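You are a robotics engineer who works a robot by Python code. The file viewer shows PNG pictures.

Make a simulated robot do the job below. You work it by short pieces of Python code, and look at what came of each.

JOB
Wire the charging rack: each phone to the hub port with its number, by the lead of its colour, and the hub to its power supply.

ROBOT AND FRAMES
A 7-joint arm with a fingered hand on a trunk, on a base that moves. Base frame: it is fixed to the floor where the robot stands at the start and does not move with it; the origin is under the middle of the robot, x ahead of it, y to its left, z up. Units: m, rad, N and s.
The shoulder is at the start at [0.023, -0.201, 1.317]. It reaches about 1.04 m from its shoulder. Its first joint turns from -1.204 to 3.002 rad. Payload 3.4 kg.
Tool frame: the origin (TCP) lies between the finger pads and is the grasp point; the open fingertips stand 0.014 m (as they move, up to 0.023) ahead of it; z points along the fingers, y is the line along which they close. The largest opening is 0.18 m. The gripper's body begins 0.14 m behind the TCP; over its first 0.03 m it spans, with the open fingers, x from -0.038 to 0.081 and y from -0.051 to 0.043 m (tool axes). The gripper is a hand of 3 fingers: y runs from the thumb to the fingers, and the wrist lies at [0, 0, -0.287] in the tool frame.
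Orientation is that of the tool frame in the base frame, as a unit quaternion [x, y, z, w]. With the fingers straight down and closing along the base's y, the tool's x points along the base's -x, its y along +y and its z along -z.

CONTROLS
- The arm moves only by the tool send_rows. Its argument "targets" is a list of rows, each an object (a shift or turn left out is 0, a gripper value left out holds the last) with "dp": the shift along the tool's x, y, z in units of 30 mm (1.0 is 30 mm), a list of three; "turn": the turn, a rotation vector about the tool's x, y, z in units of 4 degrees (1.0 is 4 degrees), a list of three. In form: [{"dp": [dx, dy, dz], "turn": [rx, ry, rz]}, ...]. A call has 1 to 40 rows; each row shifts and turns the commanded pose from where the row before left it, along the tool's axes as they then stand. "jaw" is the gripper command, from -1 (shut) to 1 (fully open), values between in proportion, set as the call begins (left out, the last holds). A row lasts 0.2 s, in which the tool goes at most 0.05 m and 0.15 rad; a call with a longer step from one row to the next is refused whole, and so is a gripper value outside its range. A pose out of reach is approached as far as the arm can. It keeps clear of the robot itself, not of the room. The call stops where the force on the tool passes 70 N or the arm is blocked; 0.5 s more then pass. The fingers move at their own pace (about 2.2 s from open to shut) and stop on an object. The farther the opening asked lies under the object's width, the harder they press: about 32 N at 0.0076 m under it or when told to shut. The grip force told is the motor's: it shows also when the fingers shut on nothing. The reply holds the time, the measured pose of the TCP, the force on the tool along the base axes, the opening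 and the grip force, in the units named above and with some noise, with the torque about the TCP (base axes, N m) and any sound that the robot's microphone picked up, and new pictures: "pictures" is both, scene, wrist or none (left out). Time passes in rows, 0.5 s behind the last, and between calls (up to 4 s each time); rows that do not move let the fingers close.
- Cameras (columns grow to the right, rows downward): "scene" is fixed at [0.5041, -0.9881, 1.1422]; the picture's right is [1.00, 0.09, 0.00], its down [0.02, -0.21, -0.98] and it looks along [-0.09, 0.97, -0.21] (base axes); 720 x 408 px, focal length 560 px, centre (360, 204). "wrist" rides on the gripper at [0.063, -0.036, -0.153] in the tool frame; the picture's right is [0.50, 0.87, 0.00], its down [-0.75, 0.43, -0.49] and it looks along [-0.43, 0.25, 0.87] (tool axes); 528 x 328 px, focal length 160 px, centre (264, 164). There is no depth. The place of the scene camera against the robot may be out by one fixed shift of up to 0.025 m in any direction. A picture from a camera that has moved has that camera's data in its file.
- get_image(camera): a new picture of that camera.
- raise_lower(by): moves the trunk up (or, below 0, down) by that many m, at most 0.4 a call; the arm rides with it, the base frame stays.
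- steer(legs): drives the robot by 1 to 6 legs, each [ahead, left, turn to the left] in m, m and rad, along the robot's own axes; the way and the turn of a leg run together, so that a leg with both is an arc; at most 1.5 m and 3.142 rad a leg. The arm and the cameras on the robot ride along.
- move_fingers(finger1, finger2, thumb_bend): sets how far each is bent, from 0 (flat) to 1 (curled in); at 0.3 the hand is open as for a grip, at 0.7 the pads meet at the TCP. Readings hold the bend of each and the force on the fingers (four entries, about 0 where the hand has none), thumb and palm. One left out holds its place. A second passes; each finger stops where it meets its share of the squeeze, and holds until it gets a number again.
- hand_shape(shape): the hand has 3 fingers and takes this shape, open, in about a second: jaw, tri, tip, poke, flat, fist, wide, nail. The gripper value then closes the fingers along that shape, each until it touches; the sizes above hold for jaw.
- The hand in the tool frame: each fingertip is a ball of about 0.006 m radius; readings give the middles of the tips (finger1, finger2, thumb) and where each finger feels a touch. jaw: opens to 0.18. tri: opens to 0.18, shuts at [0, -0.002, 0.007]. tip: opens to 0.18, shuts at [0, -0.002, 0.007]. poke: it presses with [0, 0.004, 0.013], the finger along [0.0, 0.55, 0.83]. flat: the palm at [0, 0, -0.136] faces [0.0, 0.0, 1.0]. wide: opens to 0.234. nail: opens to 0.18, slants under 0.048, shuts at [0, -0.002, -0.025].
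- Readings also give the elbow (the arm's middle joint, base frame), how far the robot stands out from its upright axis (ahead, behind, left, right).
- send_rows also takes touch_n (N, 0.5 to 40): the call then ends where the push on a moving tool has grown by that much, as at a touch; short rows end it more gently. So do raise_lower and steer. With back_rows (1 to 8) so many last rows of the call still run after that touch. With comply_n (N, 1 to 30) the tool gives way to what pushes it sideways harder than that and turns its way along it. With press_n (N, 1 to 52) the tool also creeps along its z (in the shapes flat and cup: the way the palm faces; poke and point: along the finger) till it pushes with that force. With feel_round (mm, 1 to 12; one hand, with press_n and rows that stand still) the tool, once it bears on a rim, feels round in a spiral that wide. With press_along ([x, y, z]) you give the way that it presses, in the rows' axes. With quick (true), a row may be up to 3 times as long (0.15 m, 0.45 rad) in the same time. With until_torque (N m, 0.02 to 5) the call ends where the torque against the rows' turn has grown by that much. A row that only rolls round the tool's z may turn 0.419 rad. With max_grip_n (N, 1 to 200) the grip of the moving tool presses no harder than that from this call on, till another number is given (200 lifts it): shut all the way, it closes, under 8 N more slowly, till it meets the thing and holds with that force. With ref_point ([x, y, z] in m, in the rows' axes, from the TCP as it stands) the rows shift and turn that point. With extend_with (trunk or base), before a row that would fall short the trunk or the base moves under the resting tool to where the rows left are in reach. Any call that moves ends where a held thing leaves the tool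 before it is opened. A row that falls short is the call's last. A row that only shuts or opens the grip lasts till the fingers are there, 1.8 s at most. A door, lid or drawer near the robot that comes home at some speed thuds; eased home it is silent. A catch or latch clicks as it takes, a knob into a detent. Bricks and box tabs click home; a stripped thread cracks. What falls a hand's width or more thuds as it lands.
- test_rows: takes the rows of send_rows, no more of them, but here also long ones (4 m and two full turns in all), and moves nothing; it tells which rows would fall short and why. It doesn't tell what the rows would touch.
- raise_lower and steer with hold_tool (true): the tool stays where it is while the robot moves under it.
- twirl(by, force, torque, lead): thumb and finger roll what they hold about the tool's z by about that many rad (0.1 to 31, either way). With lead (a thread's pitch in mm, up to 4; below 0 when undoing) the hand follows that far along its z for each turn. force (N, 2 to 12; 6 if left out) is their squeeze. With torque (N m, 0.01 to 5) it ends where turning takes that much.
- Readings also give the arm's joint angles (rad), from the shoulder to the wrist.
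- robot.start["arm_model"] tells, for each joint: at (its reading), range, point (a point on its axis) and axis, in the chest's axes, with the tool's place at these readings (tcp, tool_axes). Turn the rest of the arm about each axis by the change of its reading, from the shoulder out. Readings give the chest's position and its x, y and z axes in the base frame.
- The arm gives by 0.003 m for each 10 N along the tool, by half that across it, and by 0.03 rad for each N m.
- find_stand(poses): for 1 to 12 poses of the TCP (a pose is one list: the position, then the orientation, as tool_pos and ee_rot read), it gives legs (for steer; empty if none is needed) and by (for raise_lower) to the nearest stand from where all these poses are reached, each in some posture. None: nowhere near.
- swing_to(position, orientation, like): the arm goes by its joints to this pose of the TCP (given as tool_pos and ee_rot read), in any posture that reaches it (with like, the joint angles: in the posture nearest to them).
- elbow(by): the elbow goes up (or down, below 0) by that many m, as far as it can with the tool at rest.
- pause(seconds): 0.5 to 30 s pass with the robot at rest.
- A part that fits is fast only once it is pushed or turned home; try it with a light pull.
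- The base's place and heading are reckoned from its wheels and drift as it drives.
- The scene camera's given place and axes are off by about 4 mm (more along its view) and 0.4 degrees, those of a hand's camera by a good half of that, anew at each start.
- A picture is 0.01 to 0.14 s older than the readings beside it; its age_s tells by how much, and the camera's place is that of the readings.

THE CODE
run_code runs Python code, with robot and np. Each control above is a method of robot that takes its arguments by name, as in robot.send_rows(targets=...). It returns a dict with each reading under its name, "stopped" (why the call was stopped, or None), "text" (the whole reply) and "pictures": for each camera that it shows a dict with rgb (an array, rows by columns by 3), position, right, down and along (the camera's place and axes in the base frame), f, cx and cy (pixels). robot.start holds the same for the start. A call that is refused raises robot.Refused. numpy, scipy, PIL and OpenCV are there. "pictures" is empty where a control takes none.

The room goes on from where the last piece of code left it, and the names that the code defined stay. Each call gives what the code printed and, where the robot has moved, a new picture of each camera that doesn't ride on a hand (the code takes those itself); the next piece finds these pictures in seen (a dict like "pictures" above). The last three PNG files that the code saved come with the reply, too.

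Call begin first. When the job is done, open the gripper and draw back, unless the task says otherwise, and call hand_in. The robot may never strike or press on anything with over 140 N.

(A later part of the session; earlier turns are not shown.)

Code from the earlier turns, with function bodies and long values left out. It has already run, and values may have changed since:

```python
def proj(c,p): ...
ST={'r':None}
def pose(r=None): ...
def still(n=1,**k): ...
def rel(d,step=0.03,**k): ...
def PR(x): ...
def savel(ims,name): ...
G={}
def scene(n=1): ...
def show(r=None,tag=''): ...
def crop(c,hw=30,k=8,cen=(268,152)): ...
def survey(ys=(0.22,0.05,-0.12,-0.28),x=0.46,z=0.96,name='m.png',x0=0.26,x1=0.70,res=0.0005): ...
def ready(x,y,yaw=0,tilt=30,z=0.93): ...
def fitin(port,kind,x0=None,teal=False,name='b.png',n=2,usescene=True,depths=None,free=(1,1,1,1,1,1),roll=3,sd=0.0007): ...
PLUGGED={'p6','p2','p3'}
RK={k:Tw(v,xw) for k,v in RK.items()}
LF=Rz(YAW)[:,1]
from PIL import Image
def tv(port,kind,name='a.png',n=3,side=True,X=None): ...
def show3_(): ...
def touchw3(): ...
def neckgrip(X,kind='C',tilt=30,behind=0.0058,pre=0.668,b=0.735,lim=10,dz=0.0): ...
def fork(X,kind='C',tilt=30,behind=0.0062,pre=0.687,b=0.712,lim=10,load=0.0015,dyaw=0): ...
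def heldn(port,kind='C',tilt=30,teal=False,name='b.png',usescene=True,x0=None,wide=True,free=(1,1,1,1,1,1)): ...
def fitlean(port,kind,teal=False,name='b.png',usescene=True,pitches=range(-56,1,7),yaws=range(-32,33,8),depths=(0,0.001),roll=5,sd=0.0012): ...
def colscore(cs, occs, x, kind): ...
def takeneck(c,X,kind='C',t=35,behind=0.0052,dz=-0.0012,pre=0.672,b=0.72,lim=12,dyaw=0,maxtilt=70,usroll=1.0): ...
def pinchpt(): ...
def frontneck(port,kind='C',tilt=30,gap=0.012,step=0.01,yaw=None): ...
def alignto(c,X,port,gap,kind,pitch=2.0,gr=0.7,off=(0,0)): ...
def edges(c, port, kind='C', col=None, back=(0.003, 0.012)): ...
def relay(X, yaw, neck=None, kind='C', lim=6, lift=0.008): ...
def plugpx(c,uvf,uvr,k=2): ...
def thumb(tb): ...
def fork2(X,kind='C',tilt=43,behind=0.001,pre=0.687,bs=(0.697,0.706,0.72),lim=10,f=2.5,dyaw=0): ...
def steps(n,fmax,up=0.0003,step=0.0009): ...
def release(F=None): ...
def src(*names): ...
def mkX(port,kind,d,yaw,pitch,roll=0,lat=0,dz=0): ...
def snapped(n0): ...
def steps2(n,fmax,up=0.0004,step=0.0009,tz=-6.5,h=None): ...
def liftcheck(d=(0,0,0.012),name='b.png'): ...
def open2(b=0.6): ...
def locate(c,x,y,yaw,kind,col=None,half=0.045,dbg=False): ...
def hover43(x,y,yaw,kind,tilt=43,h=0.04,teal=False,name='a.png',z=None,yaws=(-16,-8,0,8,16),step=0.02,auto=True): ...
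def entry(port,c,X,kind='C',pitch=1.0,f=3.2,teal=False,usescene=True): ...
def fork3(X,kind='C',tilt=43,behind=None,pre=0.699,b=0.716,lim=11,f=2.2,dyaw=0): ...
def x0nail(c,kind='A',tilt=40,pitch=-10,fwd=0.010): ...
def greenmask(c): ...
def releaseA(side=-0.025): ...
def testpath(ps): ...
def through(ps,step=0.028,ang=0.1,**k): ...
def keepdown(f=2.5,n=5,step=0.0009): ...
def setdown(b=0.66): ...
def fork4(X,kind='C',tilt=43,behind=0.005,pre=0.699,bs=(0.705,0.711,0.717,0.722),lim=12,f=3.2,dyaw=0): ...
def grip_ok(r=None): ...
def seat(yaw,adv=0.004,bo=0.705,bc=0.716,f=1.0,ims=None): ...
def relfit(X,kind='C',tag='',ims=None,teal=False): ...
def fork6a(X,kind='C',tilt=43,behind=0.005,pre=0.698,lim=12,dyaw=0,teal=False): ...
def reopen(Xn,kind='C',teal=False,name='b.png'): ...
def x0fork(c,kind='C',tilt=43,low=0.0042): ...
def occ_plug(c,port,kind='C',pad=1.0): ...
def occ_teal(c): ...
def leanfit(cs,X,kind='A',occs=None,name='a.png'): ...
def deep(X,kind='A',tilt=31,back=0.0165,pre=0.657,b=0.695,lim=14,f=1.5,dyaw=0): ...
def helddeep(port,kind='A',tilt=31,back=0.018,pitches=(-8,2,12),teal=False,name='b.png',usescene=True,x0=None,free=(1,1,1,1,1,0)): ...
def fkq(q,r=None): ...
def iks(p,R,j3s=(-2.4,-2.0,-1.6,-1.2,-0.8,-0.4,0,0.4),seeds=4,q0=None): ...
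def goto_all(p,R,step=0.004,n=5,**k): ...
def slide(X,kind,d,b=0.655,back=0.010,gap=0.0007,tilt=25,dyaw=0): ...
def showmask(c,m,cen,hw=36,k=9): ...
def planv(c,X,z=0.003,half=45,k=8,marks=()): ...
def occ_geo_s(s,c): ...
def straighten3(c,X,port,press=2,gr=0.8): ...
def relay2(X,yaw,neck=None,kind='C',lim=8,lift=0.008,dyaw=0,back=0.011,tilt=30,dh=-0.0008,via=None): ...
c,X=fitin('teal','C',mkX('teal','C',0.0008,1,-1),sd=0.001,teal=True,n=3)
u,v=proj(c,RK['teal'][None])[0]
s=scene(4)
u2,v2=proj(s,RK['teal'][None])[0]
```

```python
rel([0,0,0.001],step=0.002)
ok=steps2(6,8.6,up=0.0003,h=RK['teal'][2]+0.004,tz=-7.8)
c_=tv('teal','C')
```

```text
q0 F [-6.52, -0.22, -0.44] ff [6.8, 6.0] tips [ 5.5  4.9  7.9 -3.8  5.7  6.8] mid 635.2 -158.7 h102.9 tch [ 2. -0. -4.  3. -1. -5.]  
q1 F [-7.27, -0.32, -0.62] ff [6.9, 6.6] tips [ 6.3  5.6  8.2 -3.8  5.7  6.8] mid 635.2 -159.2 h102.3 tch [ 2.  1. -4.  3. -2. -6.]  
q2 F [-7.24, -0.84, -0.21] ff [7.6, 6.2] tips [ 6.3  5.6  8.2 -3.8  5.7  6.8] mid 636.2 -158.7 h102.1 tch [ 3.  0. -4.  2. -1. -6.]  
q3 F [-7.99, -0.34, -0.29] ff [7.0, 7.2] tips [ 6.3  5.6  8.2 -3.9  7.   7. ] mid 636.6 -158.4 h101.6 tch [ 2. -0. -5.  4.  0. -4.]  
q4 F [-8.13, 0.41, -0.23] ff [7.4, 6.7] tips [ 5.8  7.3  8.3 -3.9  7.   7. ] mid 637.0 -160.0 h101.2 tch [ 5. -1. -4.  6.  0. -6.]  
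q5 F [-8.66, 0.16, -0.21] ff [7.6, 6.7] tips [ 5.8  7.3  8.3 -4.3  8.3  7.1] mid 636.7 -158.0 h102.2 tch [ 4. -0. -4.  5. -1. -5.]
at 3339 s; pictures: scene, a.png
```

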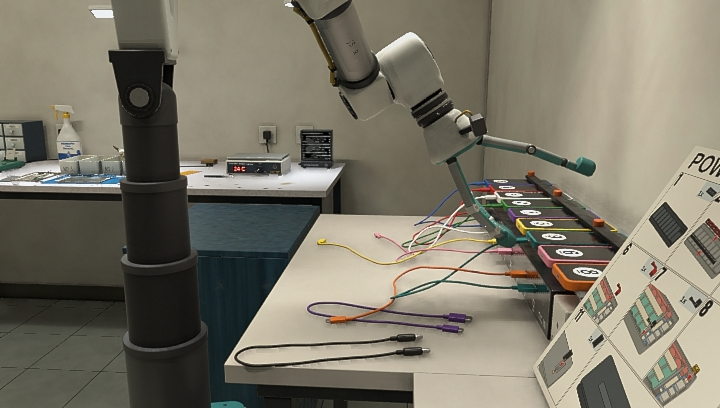

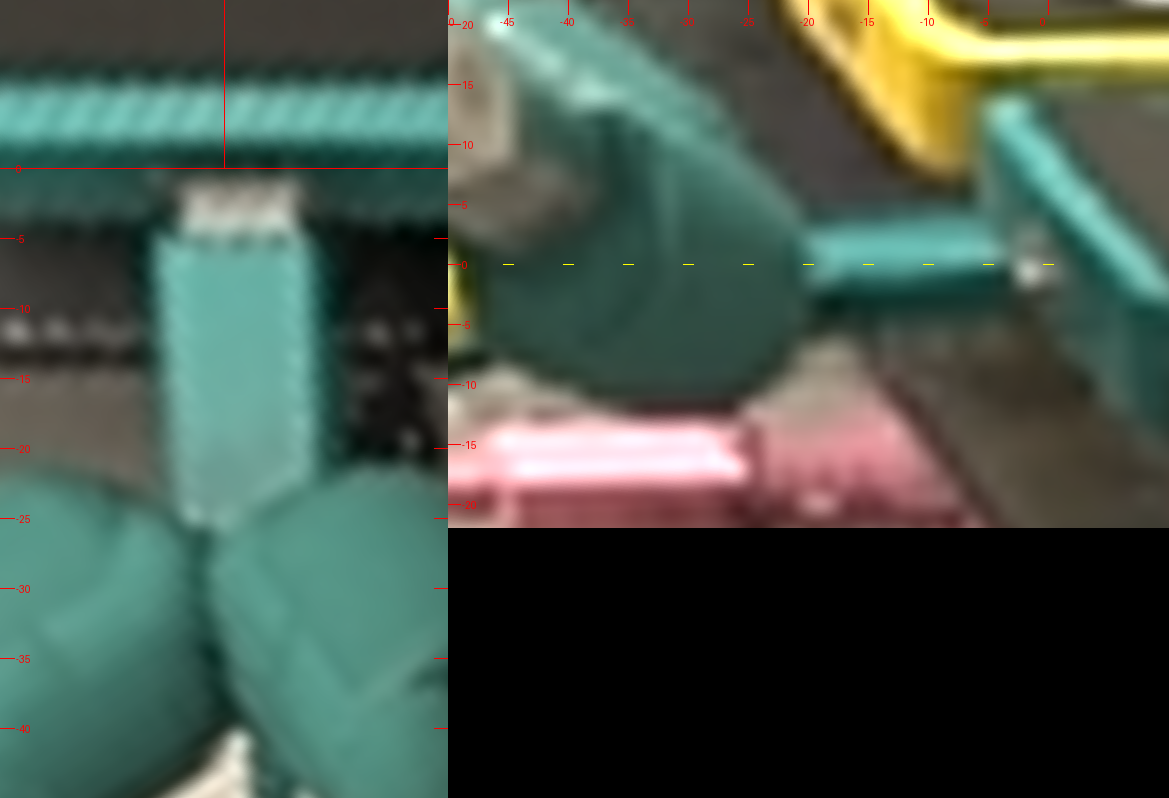

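```python
rel(LF*0.0008+[0,0,0.001],step=0.002);show(wait(),'sq')
ok=steps2(12,12.5,up=0.0003,h=RK['teal'][2]+0.0045,tz=-7.8)
if ok: steps2(2,9.8,up=0.0004,tz=-7.8)
c_=tv('teal','C')
```

```text
sq F [-8.85, -0.49, -0.19] ff [8.2, 6.1] tips [ 7.9  7.6  8.2 -4.3  8.3  7.1] mid 635.6 -158.3 h102.4 tch [ 5.  1. -4.  5. -2. -3.]  
q0 F [-9.08, -0.75, -0.53] ff [8.2, 6.2] tips [ 7.9  7.6  8.2 -4.3  8.3  7.1] mid 635.7 -158.2 h102.6 tch [ 4.  0. -4.  5. -1. -4.]  
q1 F [-9.44, -0.35, -0.11] ff [8.6, 6.6] tips [ 7.6  8.7  8.5 -4.3  8.3  7.1] mid 636.8 -158.8 h103.2 tch [ 5.  1. -4.  4. -0. -4.]  
q2 F [-10.7, -0.83, 0.37] ff [9.0, 7.2] tips [ 7.6  8.7  8.5 -4.3  8.3  7.1] mid 637.2 -158.7 h102.7 tch [ 5.  0. -3.  6.  0. -4.]  
q3 F [-11.14, -0.32, -0.32] ff [9.3, 7.2] tips [ 7.6  8.7  8.5 -4.3  8.3  7.1] mid 637.0 -157.7 h101.8 tch [ 4.  1. -3.  4. -2. -6.]  
   >> heard: snap
q4 F [-8.57, -0.51, 0.16] ff [7.7, 5.8] tips [ 7.6  8.7  8.5 -4.3  8.3  7.1] mid 639.7 -157.7 h103.2 tch [ 4.  0. -4.  5. -1. -5.]  
SNAP
q0 F [-9.47, -0.64, 0.02] ff [8.0, 6.6] tips [ 7.6  8.7  8.5 -4.3  8.3  7.1] mid 639.8 -157.7 h102.8 tch [ 4.  0. -4.  5. -1. -5.]  
q1 F [-10.78, -0.06, -0.17] ff [8.1, 7.8] tips [ 7.6  8.7  8.5 -4.3  8.3  7.1] mid 640.2 -158.0 h103.2 tch [ 5. -0. -3.  5. -1. -5.]
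at 3347 s; pictures: scene, a.png
```

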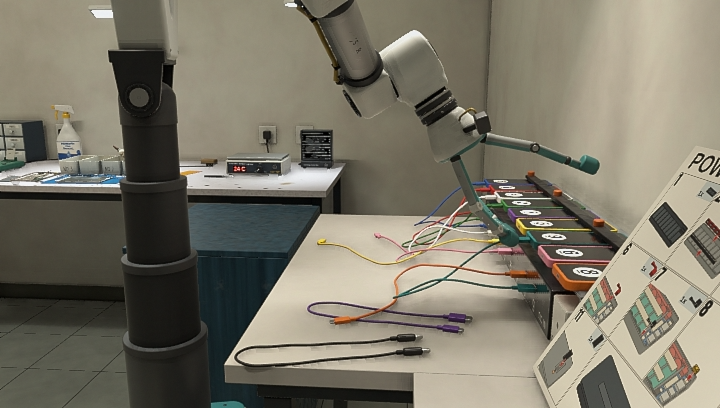

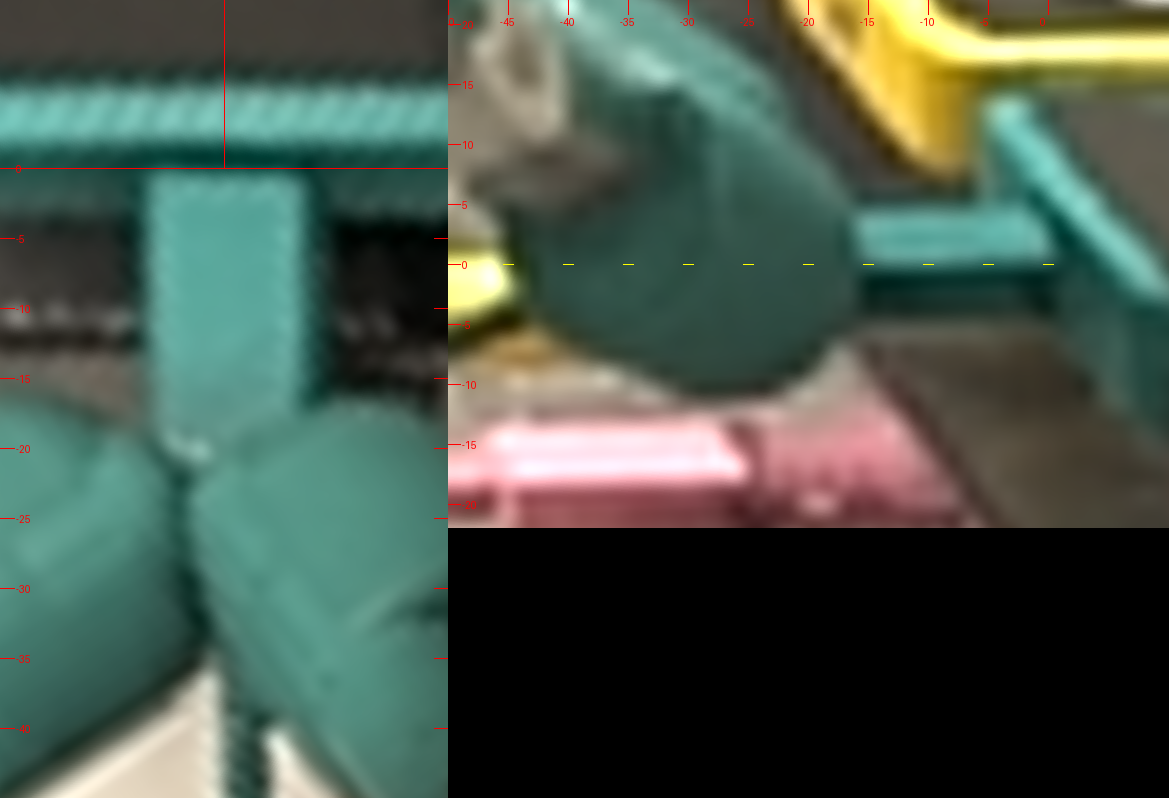

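```python
release();PLUGGED.add('teal')
c_=tv('teal','C')
rel([-0.04,0,0.04],step=0.015)
survey(ys=(-0.08,-0.27),x=0.47,z=1.0)
```

```text
eased F [-4.88, -0.16, -0.14] ff [5.9, 5.1] tips [ 5.7  4.9  8.  -4.5  5.9  7. ] mid 641.6 -156.7 h103.1 tch [ 3. -0. -3.  4. -1. -4.]
at 3364 s; pictures: scene, a.png, m.png
```

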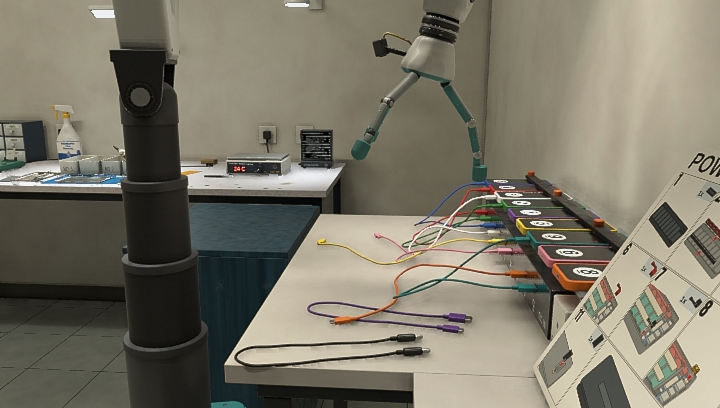

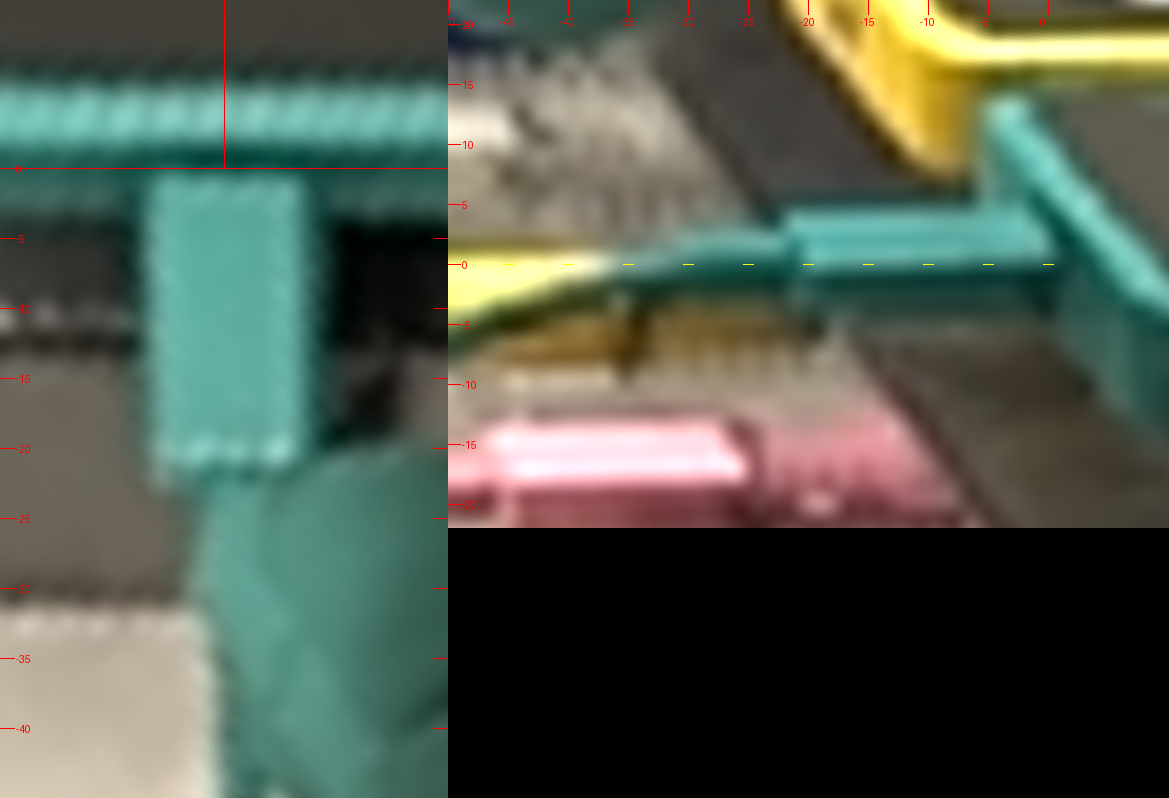

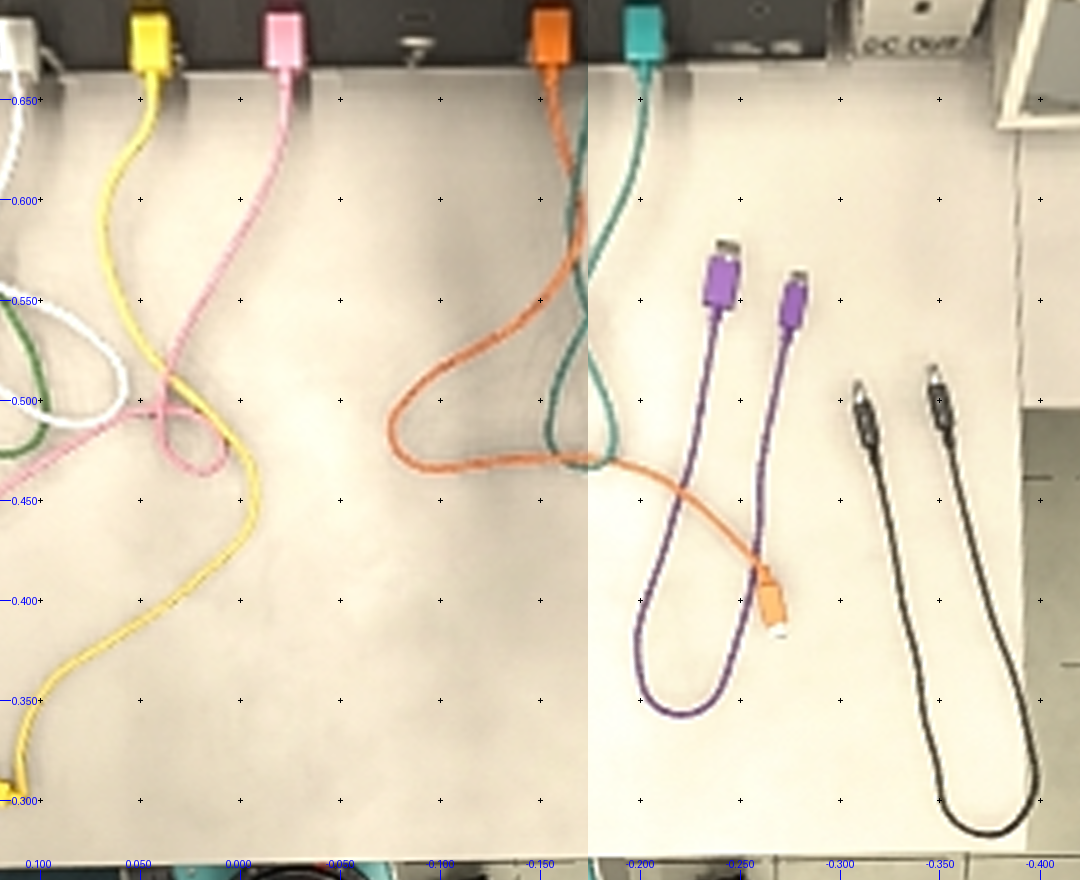

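```python
ready(0.50,-0.27,yaw=-12,tilt=35,z=0.91);thumb(0.0);G['col']='purple'
X=hover43(0.547,-0.277,-12,'C',h=0.04)
Xn,ims=fork6a(X,behind=0.005,pre=0.694)
keepdown(3.2,n=3);Xn,m=relfit(Xn,'C','down',ims)
savel(ims,'b.png');print(ST['r']['joint angles'])
```

```text
blob [ 0.5452 -0.2746] -9.9 area 1.23
plug [  0.5556  -0.2763   0.8042 -10.6907   0.       0.    ] rms 0.37 mid [ 0.5457 -0.2744  0.8042] joints [0.934, 1.279, -2.138, 2.035, -0.271, -1.093, -0.852]
above: mid in plug [-24.9   0.2  15.4] dyaw 0 moved -0.2 | sep 14.7 off -0.2 h 14.4 Fz -0.2 ff [0.0, 0.0]
touch: mid in plug [-25.   -0.4   6.5] dyaw -1 moved 1.0 | sep 14.8 off -0.5 h 7.4 Fz 1.0 ff [0.2, 0.1]
!! stopped in row 1: the held thing left the tool; the commanded pose is now the measured one
!! stopped in row 1: the held thing left the tool; the commanded pose is now the measured one
down: mid in plug [-31.8   0.5   5.8] dyaw 2 moved 5.2 | sep 16.0 off 0.8 h 6.0 Fz 3.5 ff [2.1, 2.1]
[0.89, 1.208, -2.124, 1.918, -0.307, -1.045, -0.801]
at 3398 s; pictures: scene, a.png, b.png
```

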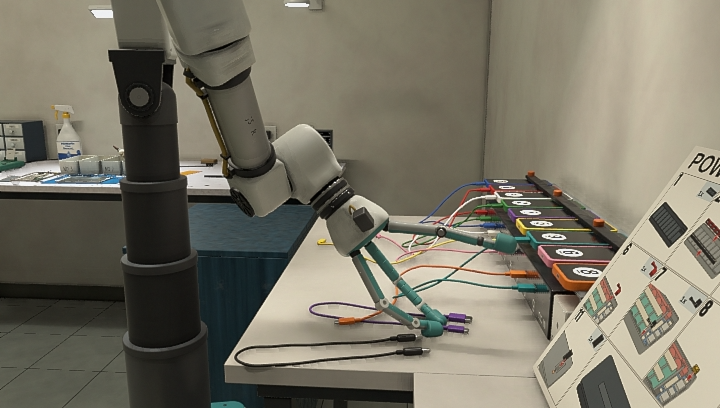

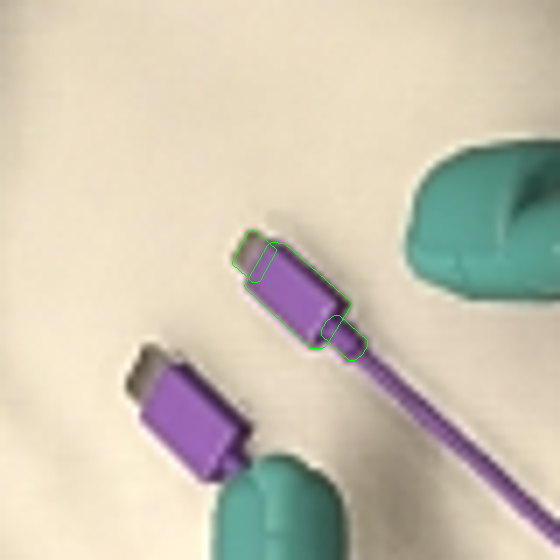

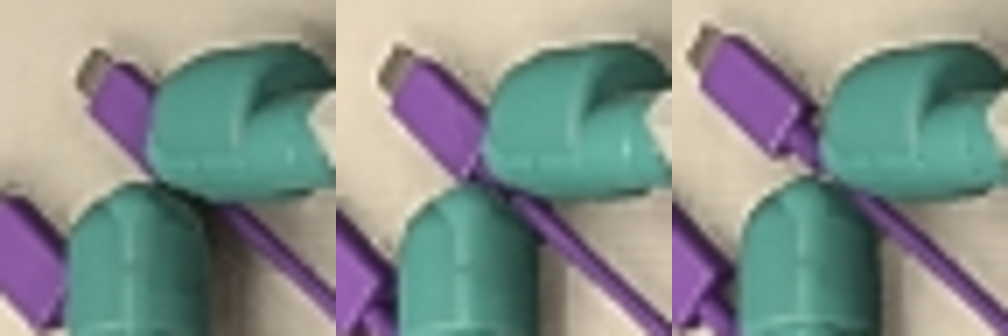

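```python
def follow(Xn,m,target=-26.5,teal=False,ims=None,kind='C',f=3.2):
    ax=PR(Xn)[:,0];lf=PR(Xn)[:,1];p,R=pose()
    goto_all(p+[0,0,0.0022],R,step=0.002)
    goto_all(p+[0,0,0.0022]+ax*(target-m[0])/1000-lf*m[1]/1000,R,step=0.002)
    keepdown(f,n=4);return relfit(Xn,kind,'follow',ims,teal)
ims=[];Xn,m=follow(Xn,m,ims=ims)
if m[0]>-29.5:
    open2(0.718);show(wait(),'closed');print('ok',grip_ok())
    Xn2,m=relfit(Xn,'C','closed',ims)
savel(ims,'a.png')
if grip_ok(): liftcheck()
```

```text
!! stopped in row 3: the held thing left the tool; the commanded pose is now the measured one
STOPPED stopped in row 3: the held thing left the tool; the commanded pose is now the measured one
follow: mid in plug [-28.3   0.7   5.8] dyaw 0 moved 0.6 | sep 14.3 off 0.4 h 6.0 Fz 3.3 ff [2.8, 1.2]
closed F [0.36, -0.31, 0.94] ff [2.4, 1.9] tips [ 4.5  2.6  6.5 -4.2  2.1  5.9] mid 534.2 -271.5 h7.4 tch [ 3.  2. -5.  3. -3. -3.]  
ok False
closed: mid in plug [-30.8   0.1   5.4] dyaw 2 moved 3.0 | sep 8.7 off 0.1 h 7.4 Fz 0.9 ff [2.4, 1.9]
at 3407 s; pictures: scene, a.png
```

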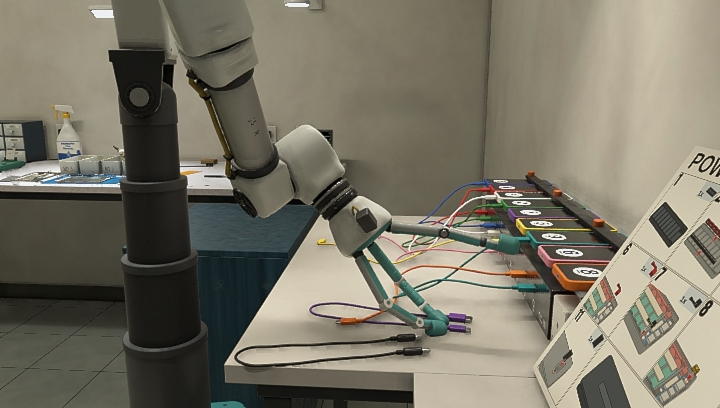

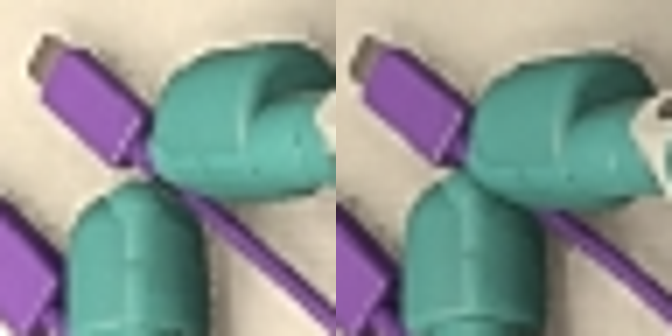

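```python
ax=PR(Xn2)[:,0];p,R=pose();goto_all(p-ax*0.015+[0,0,0.001],R,step=0.004);show(wait(),'back')
Xb=Xn2.copy();Xb[:3]-=ax*0.015
X=reopen(Xb,name='a.png')
Xn,ims=fork6a(X,behind=0.0055,pre=0.691)
keepdown(3.2,n=3);Xn,m=relfit(Xn,'C','down',ims)
savel(ims,'b.png')
```

```text
back F [0.68, -0.53, 1.5] ff [2.5, 1.8] tips [ 4.5  2.6  6.5 -4.2  3.1  5.8] mid 520.1 -268.9 h6.5 tch [ 3.  2. -5.  4. -3. -3.]  
blob [ 0.5382 -0.2713] -5.5 area 1.20
plug [ 0.5488 -0.2721  0.8042 -6.2096  0.      0.    ] rms 0.37 mid [ 0.5388 -0.271   0.8042] joints [0.901, 1.314, -2.117, 2.023, -0.354, -1.011, -0.878]
above: mid in plug [-26.1  -0.2  15.7] dyaw -0 moved 0.8 | sep 16.0 off 0.1 h 16.2 Fz 0.9 ff [0.0, 0.0]
touch: mid in plug [-26.9   0.3   6.2] dyaw -0 moved 0.0 | sep 13.7 off 0.1 h 5.9 Fz 1.9 ff [1.2, 1.0]
down: mid in plug [-30.1   1.8   4.5] dyaw 3 moved 3.1 | sep 15.0 off 0.2 h 6.4 Fz 3.6 ff [0.6, 1.1]
at 3427 s; pictures: scene, a.png, b.png
```

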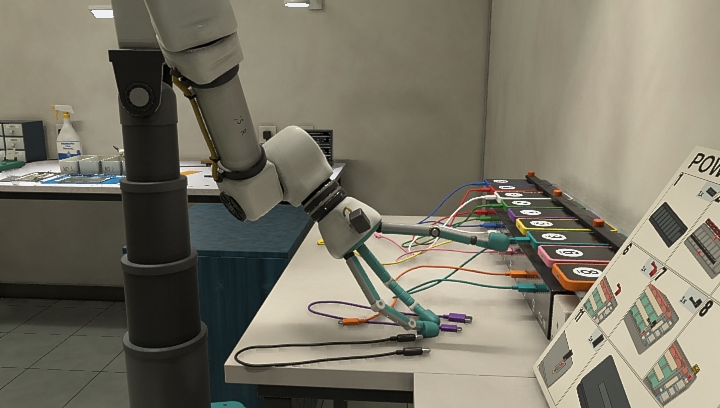

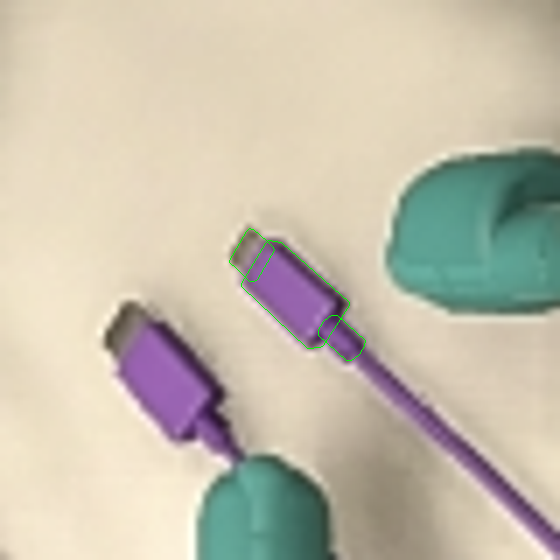

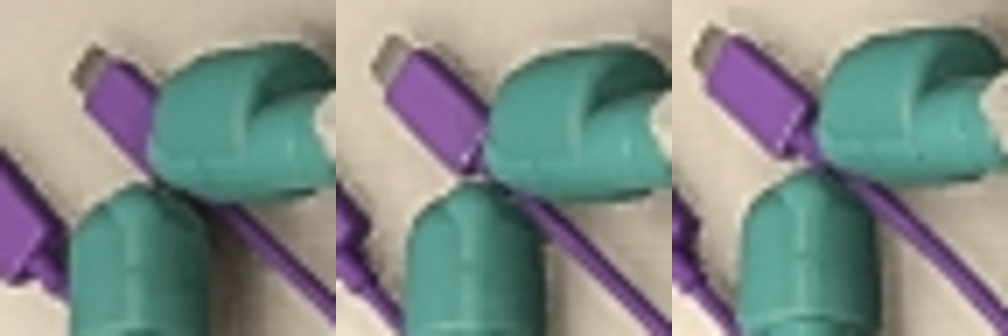

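```python
ims=[];Xn,m=follow(Xn,m,target=-25.0,ims=ims,f=3.0)
if m[0]>-29.0:
    open2(0.718);show(wait(),'closed');print('ok',grip_ok())
    Xn2,m=relfit(Xn,'C','closed',ims)
savel(ims,'a.png')
if grip_ok(): liftcheck()
```

```text
!! stopped in row 2: the held thing left the tool; the commanded pose is now the measured one
STOPPED stopped in row 2: the held thing left the tool; the commanded pose is now the measured one
follow: mid in plug [-28.    0.4   6.5] dyaw -1 moved 1.2 | sep 14.5 off -0.0 h 6.6 Fz 2.8 ff [2.2, 2.0]
closed F [-0.26, -0.04, 0.21] ff [0.0, 0.0] tips [ 4.1  1.2  5.8 -4.2  2.3  5.6] mid 525.4 -269.9 h9.7 tch [nan nan nan nan nan nan]  
ok False
closed: mid in plug [-33.7   0.7   6.1] dyaw 2 moved 5.9 | sep 8.3 off -0.0 h 9.7 Fz 0.2 ff [0.0, 0.0]
at 3433 s; pictures: scene, a.png
```

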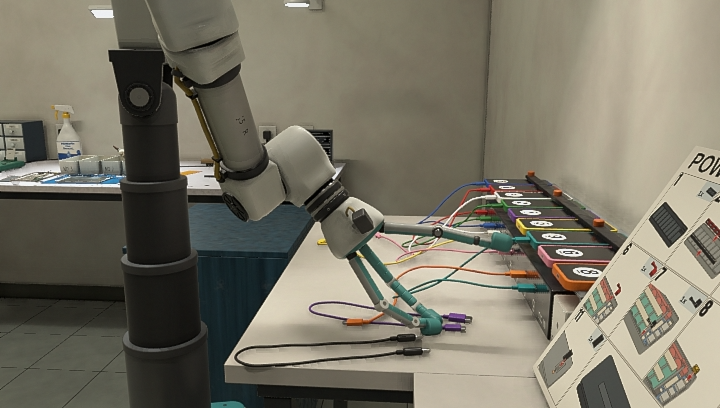

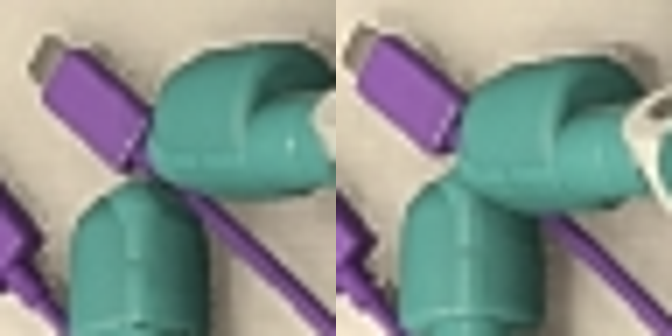

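```python
X=reopen(Xn2,name='a.png')
Xn,ims=fork6a(X,behind=0.0045,pre=0.694)
keepdown(3.9,n=4);Xn,m=relfit(Xn,'C','down',ims)
if m[0]<-29.3: Xn,m=follow(Xn,m,target=-26,ims=ims,f=3.9)
open2(0.718);show(wait(),'closed');print('ok',grip_ok())
Xn2,m=relfit(Xn,'C','closed',ims)
savel(ims,'a.png')
if grip_ok(): liftcheck()
```

```text
!! stopped in row 1: the held thing left the tool; the commanded pose is now the measured one
blob [ 0.5461 -0.278 ] -8.5 area 1.23
plug [ 0.5567 -0.2793  0.8042 -8.6021  0.      0.    ] rms 0.39 mid [ 0.5467 -0.2778  0.8042] joints [0.892, 1.347, -2.093, 1.988, -0.412, -0.904, -0.915]
above: mid in plug [-25.2  -0.8  16.3] dyaw 0 moved 0.3 | sep 15.8 off 0.1 h 15.6 Fz -0.2 ff [0.0, 0.0]
touch: mid in plug [-26.4  -0.5   6.4] dyaw 0 moved 2.1 | sep 15.7 off -0.5 h 6.5 Fz 1.1 ff [0.6, 1.0]
!! stopped in row 1: the held thing left the tool; the commanded pose is now the measured one
down: mid in plug [-32.5   1.1   5.3] dyaw -1 moved 3.9 | sep 11.3 off 0.5 h 6.7 Fz 4.9 ff [0.9, 1.0]
follow: mid in plug [-28.6   0.6   8.6] dyaw -1 moved 0.9 | sep 15.8 off -0.3 h 6.9 Fz 5.0 ff [3.4, 1.7]
closed F [0.05, 0.26, -0.05] ff [0.0, 0.1] tips [ 4.8  1.7  6.2 -5.4  1.8  5.4] mid 536.1 -276.6 h9.3 tch [nan nan nan nan nan nan]  
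ok False
closed: mid in plug [-32.6   1.2   6.4] dyaw 2 moved 4.9 | sep 10.2 off -0.3 h 9.3 Fz -0.1 ff [0.0, 0.1]
at 3459 s; pictures: scene, a.png
```

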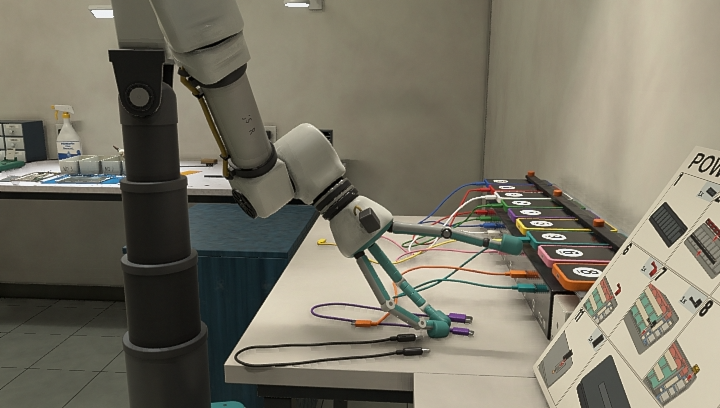

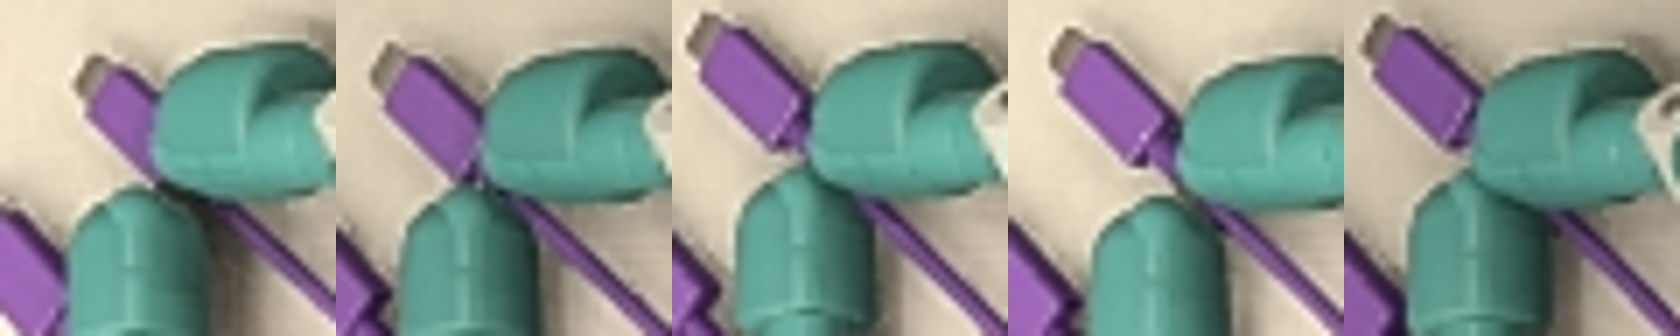

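```python
X=reopen(Xn2,name='a.png')
Xn,ims=fork6a(X,behind=0.0072,pre=0.694)
for i in range(5):
    r=ST['r'];F=r['mean force'][2]
    if F>3.3: break
    goto_all(pose()[0]+[0,0,-0.001],pose()[1],step=0.001);show(wait(),'d%d'%i)
Xn,m=relfit(Xn,'C','down',ims)
savel(ims,'a.png');print(pose()[0])
```

```text
blob [ 0.5576 -0.2811] -8.4 area 1.24
plug [ 0.5682 -0.2824  0.8042 -8.7363  0.      0.    ] rms 0.36 mid [ 0.5582 -0.2808  0.8042] joints [0.874, 1.318, -2.047, 2.002, -0.298, -0.995, -0.906]
above: mid in plug [-27.7  -0.3  15.9] dyaw -0 moved 1.1 | sep 16.4 off 0.1 h 16.3 Fz 0.1 ff [0.0, 0.0]
touch: mid in plug [-27.1   0.    6.9] dyaw 1 moved -1.0 | sep 15.5 off 0.6 h 7.0 Fz -0.3 ff [0.1, 0.1]
d0 F [-0.31, -0.09, 2.32] ff [2.0, 2.3] tips [ 7.2  3.7  7.7 -7.1  5.2  6.6] mid 541.0 -280.2 h7.0 tch [ 2.  3. -6.  3. -2. -5.]  
d1 F [-0.99, 0.31, 5.45] ff [2.2, 3.5] tips [ 7.   5.7  6.1 -7.1  3.8  7.9] mid 540.4 -279.9 h6.9 tch [ 3.  3. -8.  2. -3. -7.]  
down: mid in plug [-27.2   0.    6.3] dyaw -1 moved 1.3 | sep 14.1 off -0.1 h 6.9 Fz 5.5 ff [2.2, 3.5]
[ 0.5391 -0.2797  0.8166]
at 3476 s; pictures: scene, a.png
```

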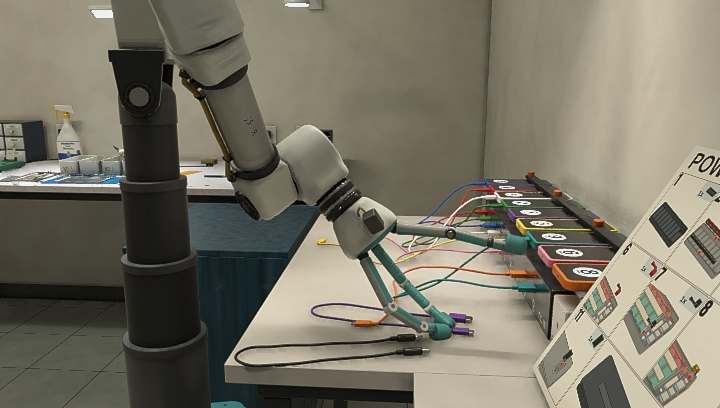

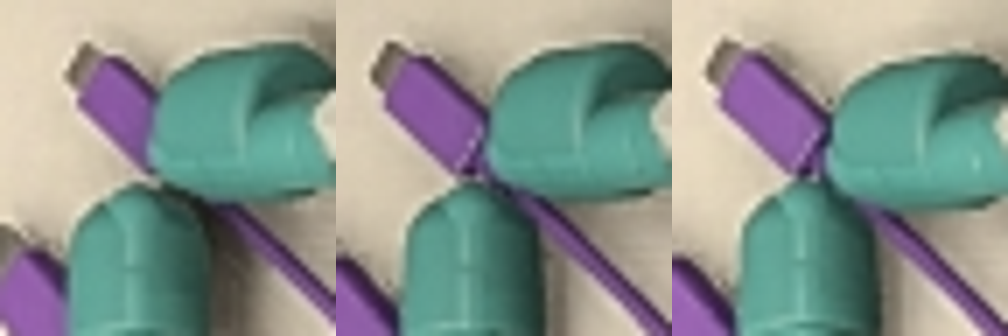

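```python
open2(0.718);show(wait(),'closed');print('ok',grip_ok())
ims=[];Xn2,m=relfit(Xn,'C','closed',ims)
if grip_ok(): liftcheck()
else: savel(ims,'a.png')
```

```text
closed F [-0.36, 0.02, 0.77] ff [0.0, 0.1] tips [ 4.4  0.6  6.3 -3.7  2.6  5.8] mid 542.6 -279.5 h7.3 tch [nan nan nan nan nan nan]  
ok False
closed: mid in plug [-32.9   1.    4.6] dyaw 14 moved 5.6 | sep 8.1 off 0.4 h 7.3 Fz 0.8 ff [0.0, 0.1]
at 3478 s; pictures: scene, a.png
```

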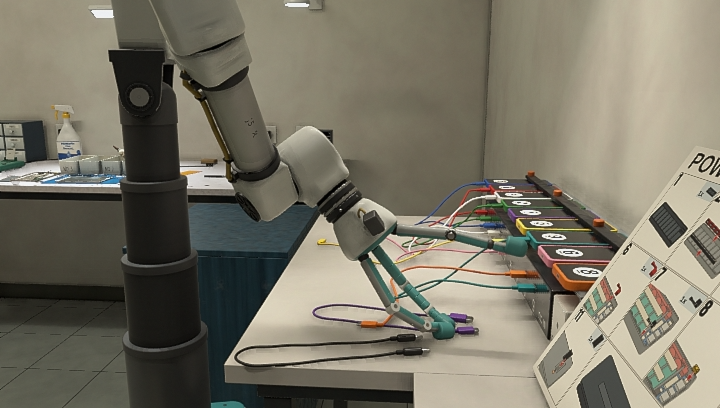

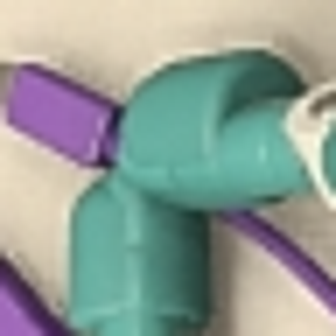

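```python
open2(0.66);rel([0,0,0.004],step=0.004);still(1);rel([-0.02,0,0.025],step=0.008);thumb(1.0)
m_=Xn2[:3]-PR(Xn2)[:,0]*0.01
X=hover43(m_[0],m_[1],Xn2[3],'C',tilt=30)
N=X[:3]-PR(X)[:,0]*0.028;print('neck',N)
m_=relay2(X,-10,neck=(N[0]-0.028,N[1]+0.002));print(m_)
rel([-0.01,0,0.03],step=0.01);thumb(0.0)
X=hover43(m_[0],m_[1],-10,'C')
c=look(1);Image.fromarray(c['rgb'].astype('uint8')).resize((1056,656)).save('b.png')
```

```text
!! stopped in row 4: the held thing left the tool; the commanded pose is now the measured one
blob [ 0.5614 -0.289 ] -11.7 area 1.20
plug [  0.5725  -0.2905   0.8042 -10.6193   0.       0.    ] rms 0.35 mid [ 0.5626 -0.2887  0.8042] joints [1.025, 1.408, -2.047, 1.986, 0.065, -0.646, -1.414]
neck [ 0.545  -0.2854  0.8042]
err [-0.4  0.3 -0.1]
pre F [0.1, 0.5, 0.52] ff [0.0, 0.1] tips [ 13.8   8.1   6.2 -12.7   7.4   6.9] mid 557.7 -288.6 h8.8 tch [nan nan nan nan nan nan]  
closed F [-0.22, -0.53, 3.07] ff [5.0, 4.3] tips [ 7.8  3.7  8.2 -8.5  3.8  7.4] mid 561.7 -289.0 h11.5 tch [ 1.  1. -7.  0. -2. -8.]  
lift F [-0.06, 0.1, -0.02] ff [4.1, 4.2] tips [ 7.9  6.1  8.7 -9.4  5.1  8.3] mid 560.2 -288.1 h16.6 tch [ 2.  3. -7.  1. -3. -8.]  
rows 5
turned F [0.1, -0.33, 0.04] ff [0.1, 0.0] tips [ 4.4  5.5  8.5 -5.5  5.2  7.1] mid 533.7 -286.2 h16.8 tch [nan nan nan nan nan nan]  
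[ 0.5347 -0.2865]
blob [ 0.5343 -0.2915] -19.5 area 1.27
plug [  0.5444  -0.295    0.8042 -20.3582   0.       0.    ] rms 0.38 mid [ 0.535  -0.2915  0.8042] joints [0.803, 1.335, -2.018, 2.03, -0.342, -1.035, -0.869]
at 3518 s; pictures: scene, a.png, b.png
```

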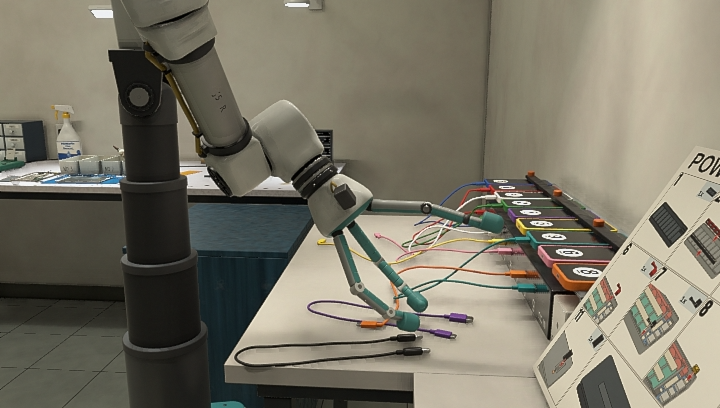

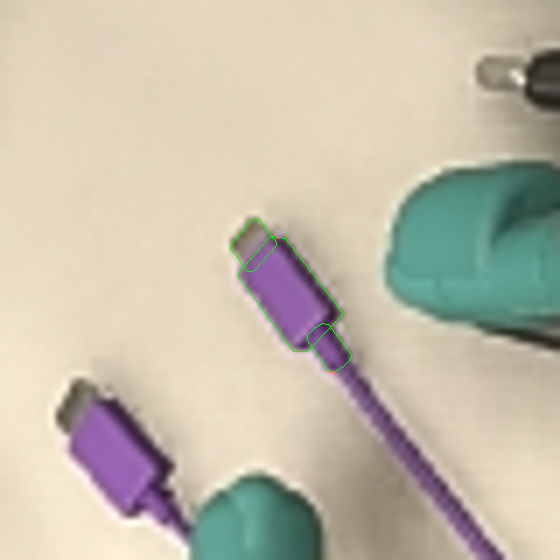

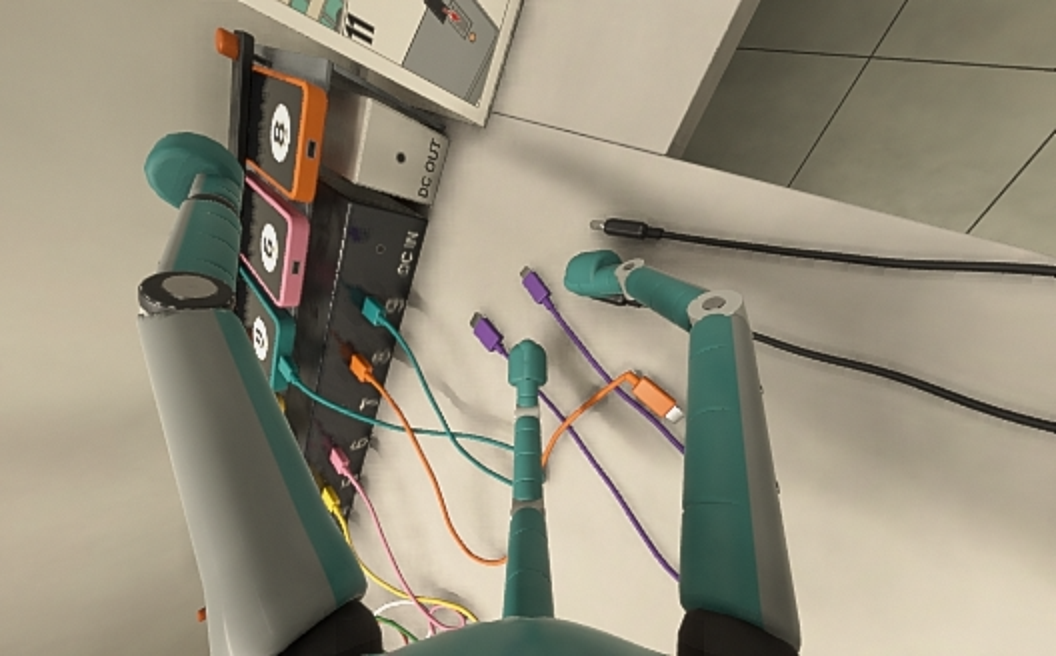

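```python
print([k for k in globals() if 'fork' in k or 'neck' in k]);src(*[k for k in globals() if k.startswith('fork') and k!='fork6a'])
savel([planv(G['c'],X,half=60,k=6)],'b.png')
```

```text
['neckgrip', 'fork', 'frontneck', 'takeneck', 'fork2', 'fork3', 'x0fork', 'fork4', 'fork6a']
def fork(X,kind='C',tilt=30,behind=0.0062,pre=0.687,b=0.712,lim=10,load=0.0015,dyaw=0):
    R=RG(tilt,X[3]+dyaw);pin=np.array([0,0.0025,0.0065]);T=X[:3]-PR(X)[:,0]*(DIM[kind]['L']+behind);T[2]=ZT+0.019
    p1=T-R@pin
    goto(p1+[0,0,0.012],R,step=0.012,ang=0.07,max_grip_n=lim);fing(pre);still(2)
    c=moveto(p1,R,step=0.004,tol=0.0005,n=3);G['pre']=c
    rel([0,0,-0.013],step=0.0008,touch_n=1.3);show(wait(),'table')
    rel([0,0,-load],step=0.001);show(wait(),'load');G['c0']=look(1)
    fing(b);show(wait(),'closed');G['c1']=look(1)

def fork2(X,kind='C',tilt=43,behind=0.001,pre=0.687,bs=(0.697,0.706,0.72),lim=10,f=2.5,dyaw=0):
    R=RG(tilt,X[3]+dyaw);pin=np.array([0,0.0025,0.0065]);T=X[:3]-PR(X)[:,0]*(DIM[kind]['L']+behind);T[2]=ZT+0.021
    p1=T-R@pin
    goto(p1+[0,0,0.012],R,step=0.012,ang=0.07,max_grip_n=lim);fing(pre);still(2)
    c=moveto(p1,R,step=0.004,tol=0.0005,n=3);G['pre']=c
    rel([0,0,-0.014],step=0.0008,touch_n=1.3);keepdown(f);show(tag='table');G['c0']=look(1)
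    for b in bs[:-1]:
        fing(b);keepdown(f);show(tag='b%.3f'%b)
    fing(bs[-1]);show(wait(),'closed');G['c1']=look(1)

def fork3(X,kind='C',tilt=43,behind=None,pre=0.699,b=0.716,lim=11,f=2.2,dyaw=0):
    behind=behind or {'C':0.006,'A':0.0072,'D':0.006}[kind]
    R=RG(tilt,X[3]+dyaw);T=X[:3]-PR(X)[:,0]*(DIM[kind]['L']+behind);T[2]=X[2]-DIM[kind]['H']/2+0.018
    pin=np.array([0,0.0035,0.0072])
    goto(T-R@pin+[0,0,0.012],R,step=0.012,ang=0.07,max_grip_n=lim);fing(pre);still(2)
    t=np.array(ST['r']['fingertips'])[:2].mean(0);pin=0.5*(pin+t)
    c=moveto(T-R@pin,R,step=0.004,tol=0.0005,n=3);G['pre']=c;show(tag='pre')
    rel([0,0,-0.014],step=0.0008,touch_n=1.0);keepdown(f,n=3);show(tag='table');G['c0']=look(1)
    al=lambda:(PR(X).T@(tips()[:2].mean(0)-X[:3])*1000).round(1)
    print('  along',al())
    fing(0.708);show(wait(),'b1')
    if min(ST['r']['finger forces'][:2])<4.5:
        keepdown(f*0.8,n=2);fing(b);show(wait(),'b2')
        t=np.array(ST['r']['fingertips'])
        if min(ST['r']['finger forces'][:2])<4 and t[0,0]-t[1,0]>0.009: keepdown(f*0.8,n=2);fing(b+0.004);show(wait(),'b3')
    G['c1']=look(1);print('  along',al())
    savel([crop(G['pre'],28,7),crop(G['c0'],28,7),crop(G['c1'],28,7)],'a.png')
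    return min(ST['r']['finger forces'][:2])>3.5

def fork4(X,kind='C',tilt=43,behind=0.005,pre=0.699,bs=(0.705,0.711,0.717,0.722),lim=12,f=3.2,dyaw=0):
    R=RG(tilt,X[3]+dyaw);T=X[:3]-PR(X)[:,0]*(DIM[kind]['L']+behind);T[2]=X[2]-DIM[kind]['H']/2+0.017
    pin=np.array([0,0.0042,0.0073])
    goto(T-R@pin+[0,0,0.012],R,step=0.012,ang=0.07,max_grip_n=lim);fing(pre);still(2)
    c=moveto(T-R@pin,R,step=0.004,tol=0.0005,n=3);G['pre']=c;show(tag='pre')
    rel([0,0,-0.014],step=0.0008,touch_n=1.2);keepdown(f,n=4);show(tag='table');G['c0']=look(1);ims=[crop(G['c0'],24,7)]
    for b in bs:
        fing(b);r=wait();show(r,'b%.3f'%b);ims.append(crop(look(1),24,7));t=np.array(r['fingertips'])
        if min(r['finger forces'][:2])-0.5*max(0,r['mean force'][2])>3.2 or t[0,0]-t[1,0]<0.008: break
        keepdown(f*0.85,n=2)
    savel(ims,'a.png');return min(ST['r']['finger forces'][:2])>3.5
at 3518 s; pictures: b.png
```

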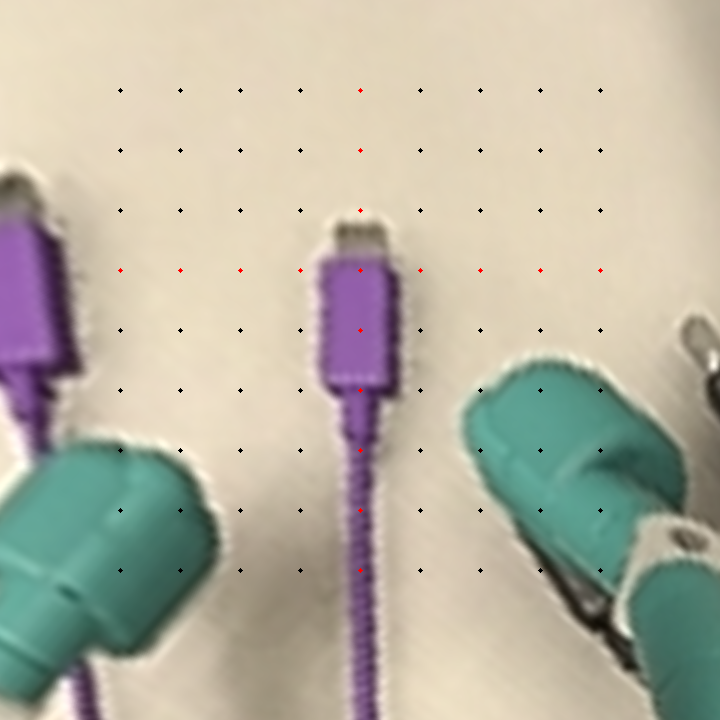

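```python
d=(PR(X)[:,1]*0.020+PR(X)[:,0]*0.001)[:2]
slide(X,'C',d,back=0.014,tilt=32)
m_=X[:2]-PR(X)[:2,0]*0.01+d*0.65
X=hover43(m_[0],m_[1],-12,'C')
savel([planv(G['c'],X,half=60,k=6)],'b.png')
```

```text
touch F [0.26, 0.2, 0.06] ff [0.0, 0.1] tips [ 15.    8.7   7.1 -14.8   9.5   6.8] mid 528.8 -288.6 h8.4 tch [nan nan nan nan nan nan]  
slid F [-0.14, -0.43, 0.05] ff [0.0, 0.1] tips [ 15.    8.7   7.1 -14.8   9.5   6.8] mid 535.4 -271.6 h8.7 tch [nan nan nan nan nan nan]  
blob [ 0.5383 -0.2744] -4.8 area 1.21
plug [ 0.5486 -0.2751  0.8042 -5.5576  0.      0.    ] rms 0.34 mid [ 0.5385 -0.2742  0.8042] joints [0.787, 1.309, -1.981, 2.039, -0.29, -1.077, -0.887]
at 3533 s; pictures: scene, a.png, b.png
```

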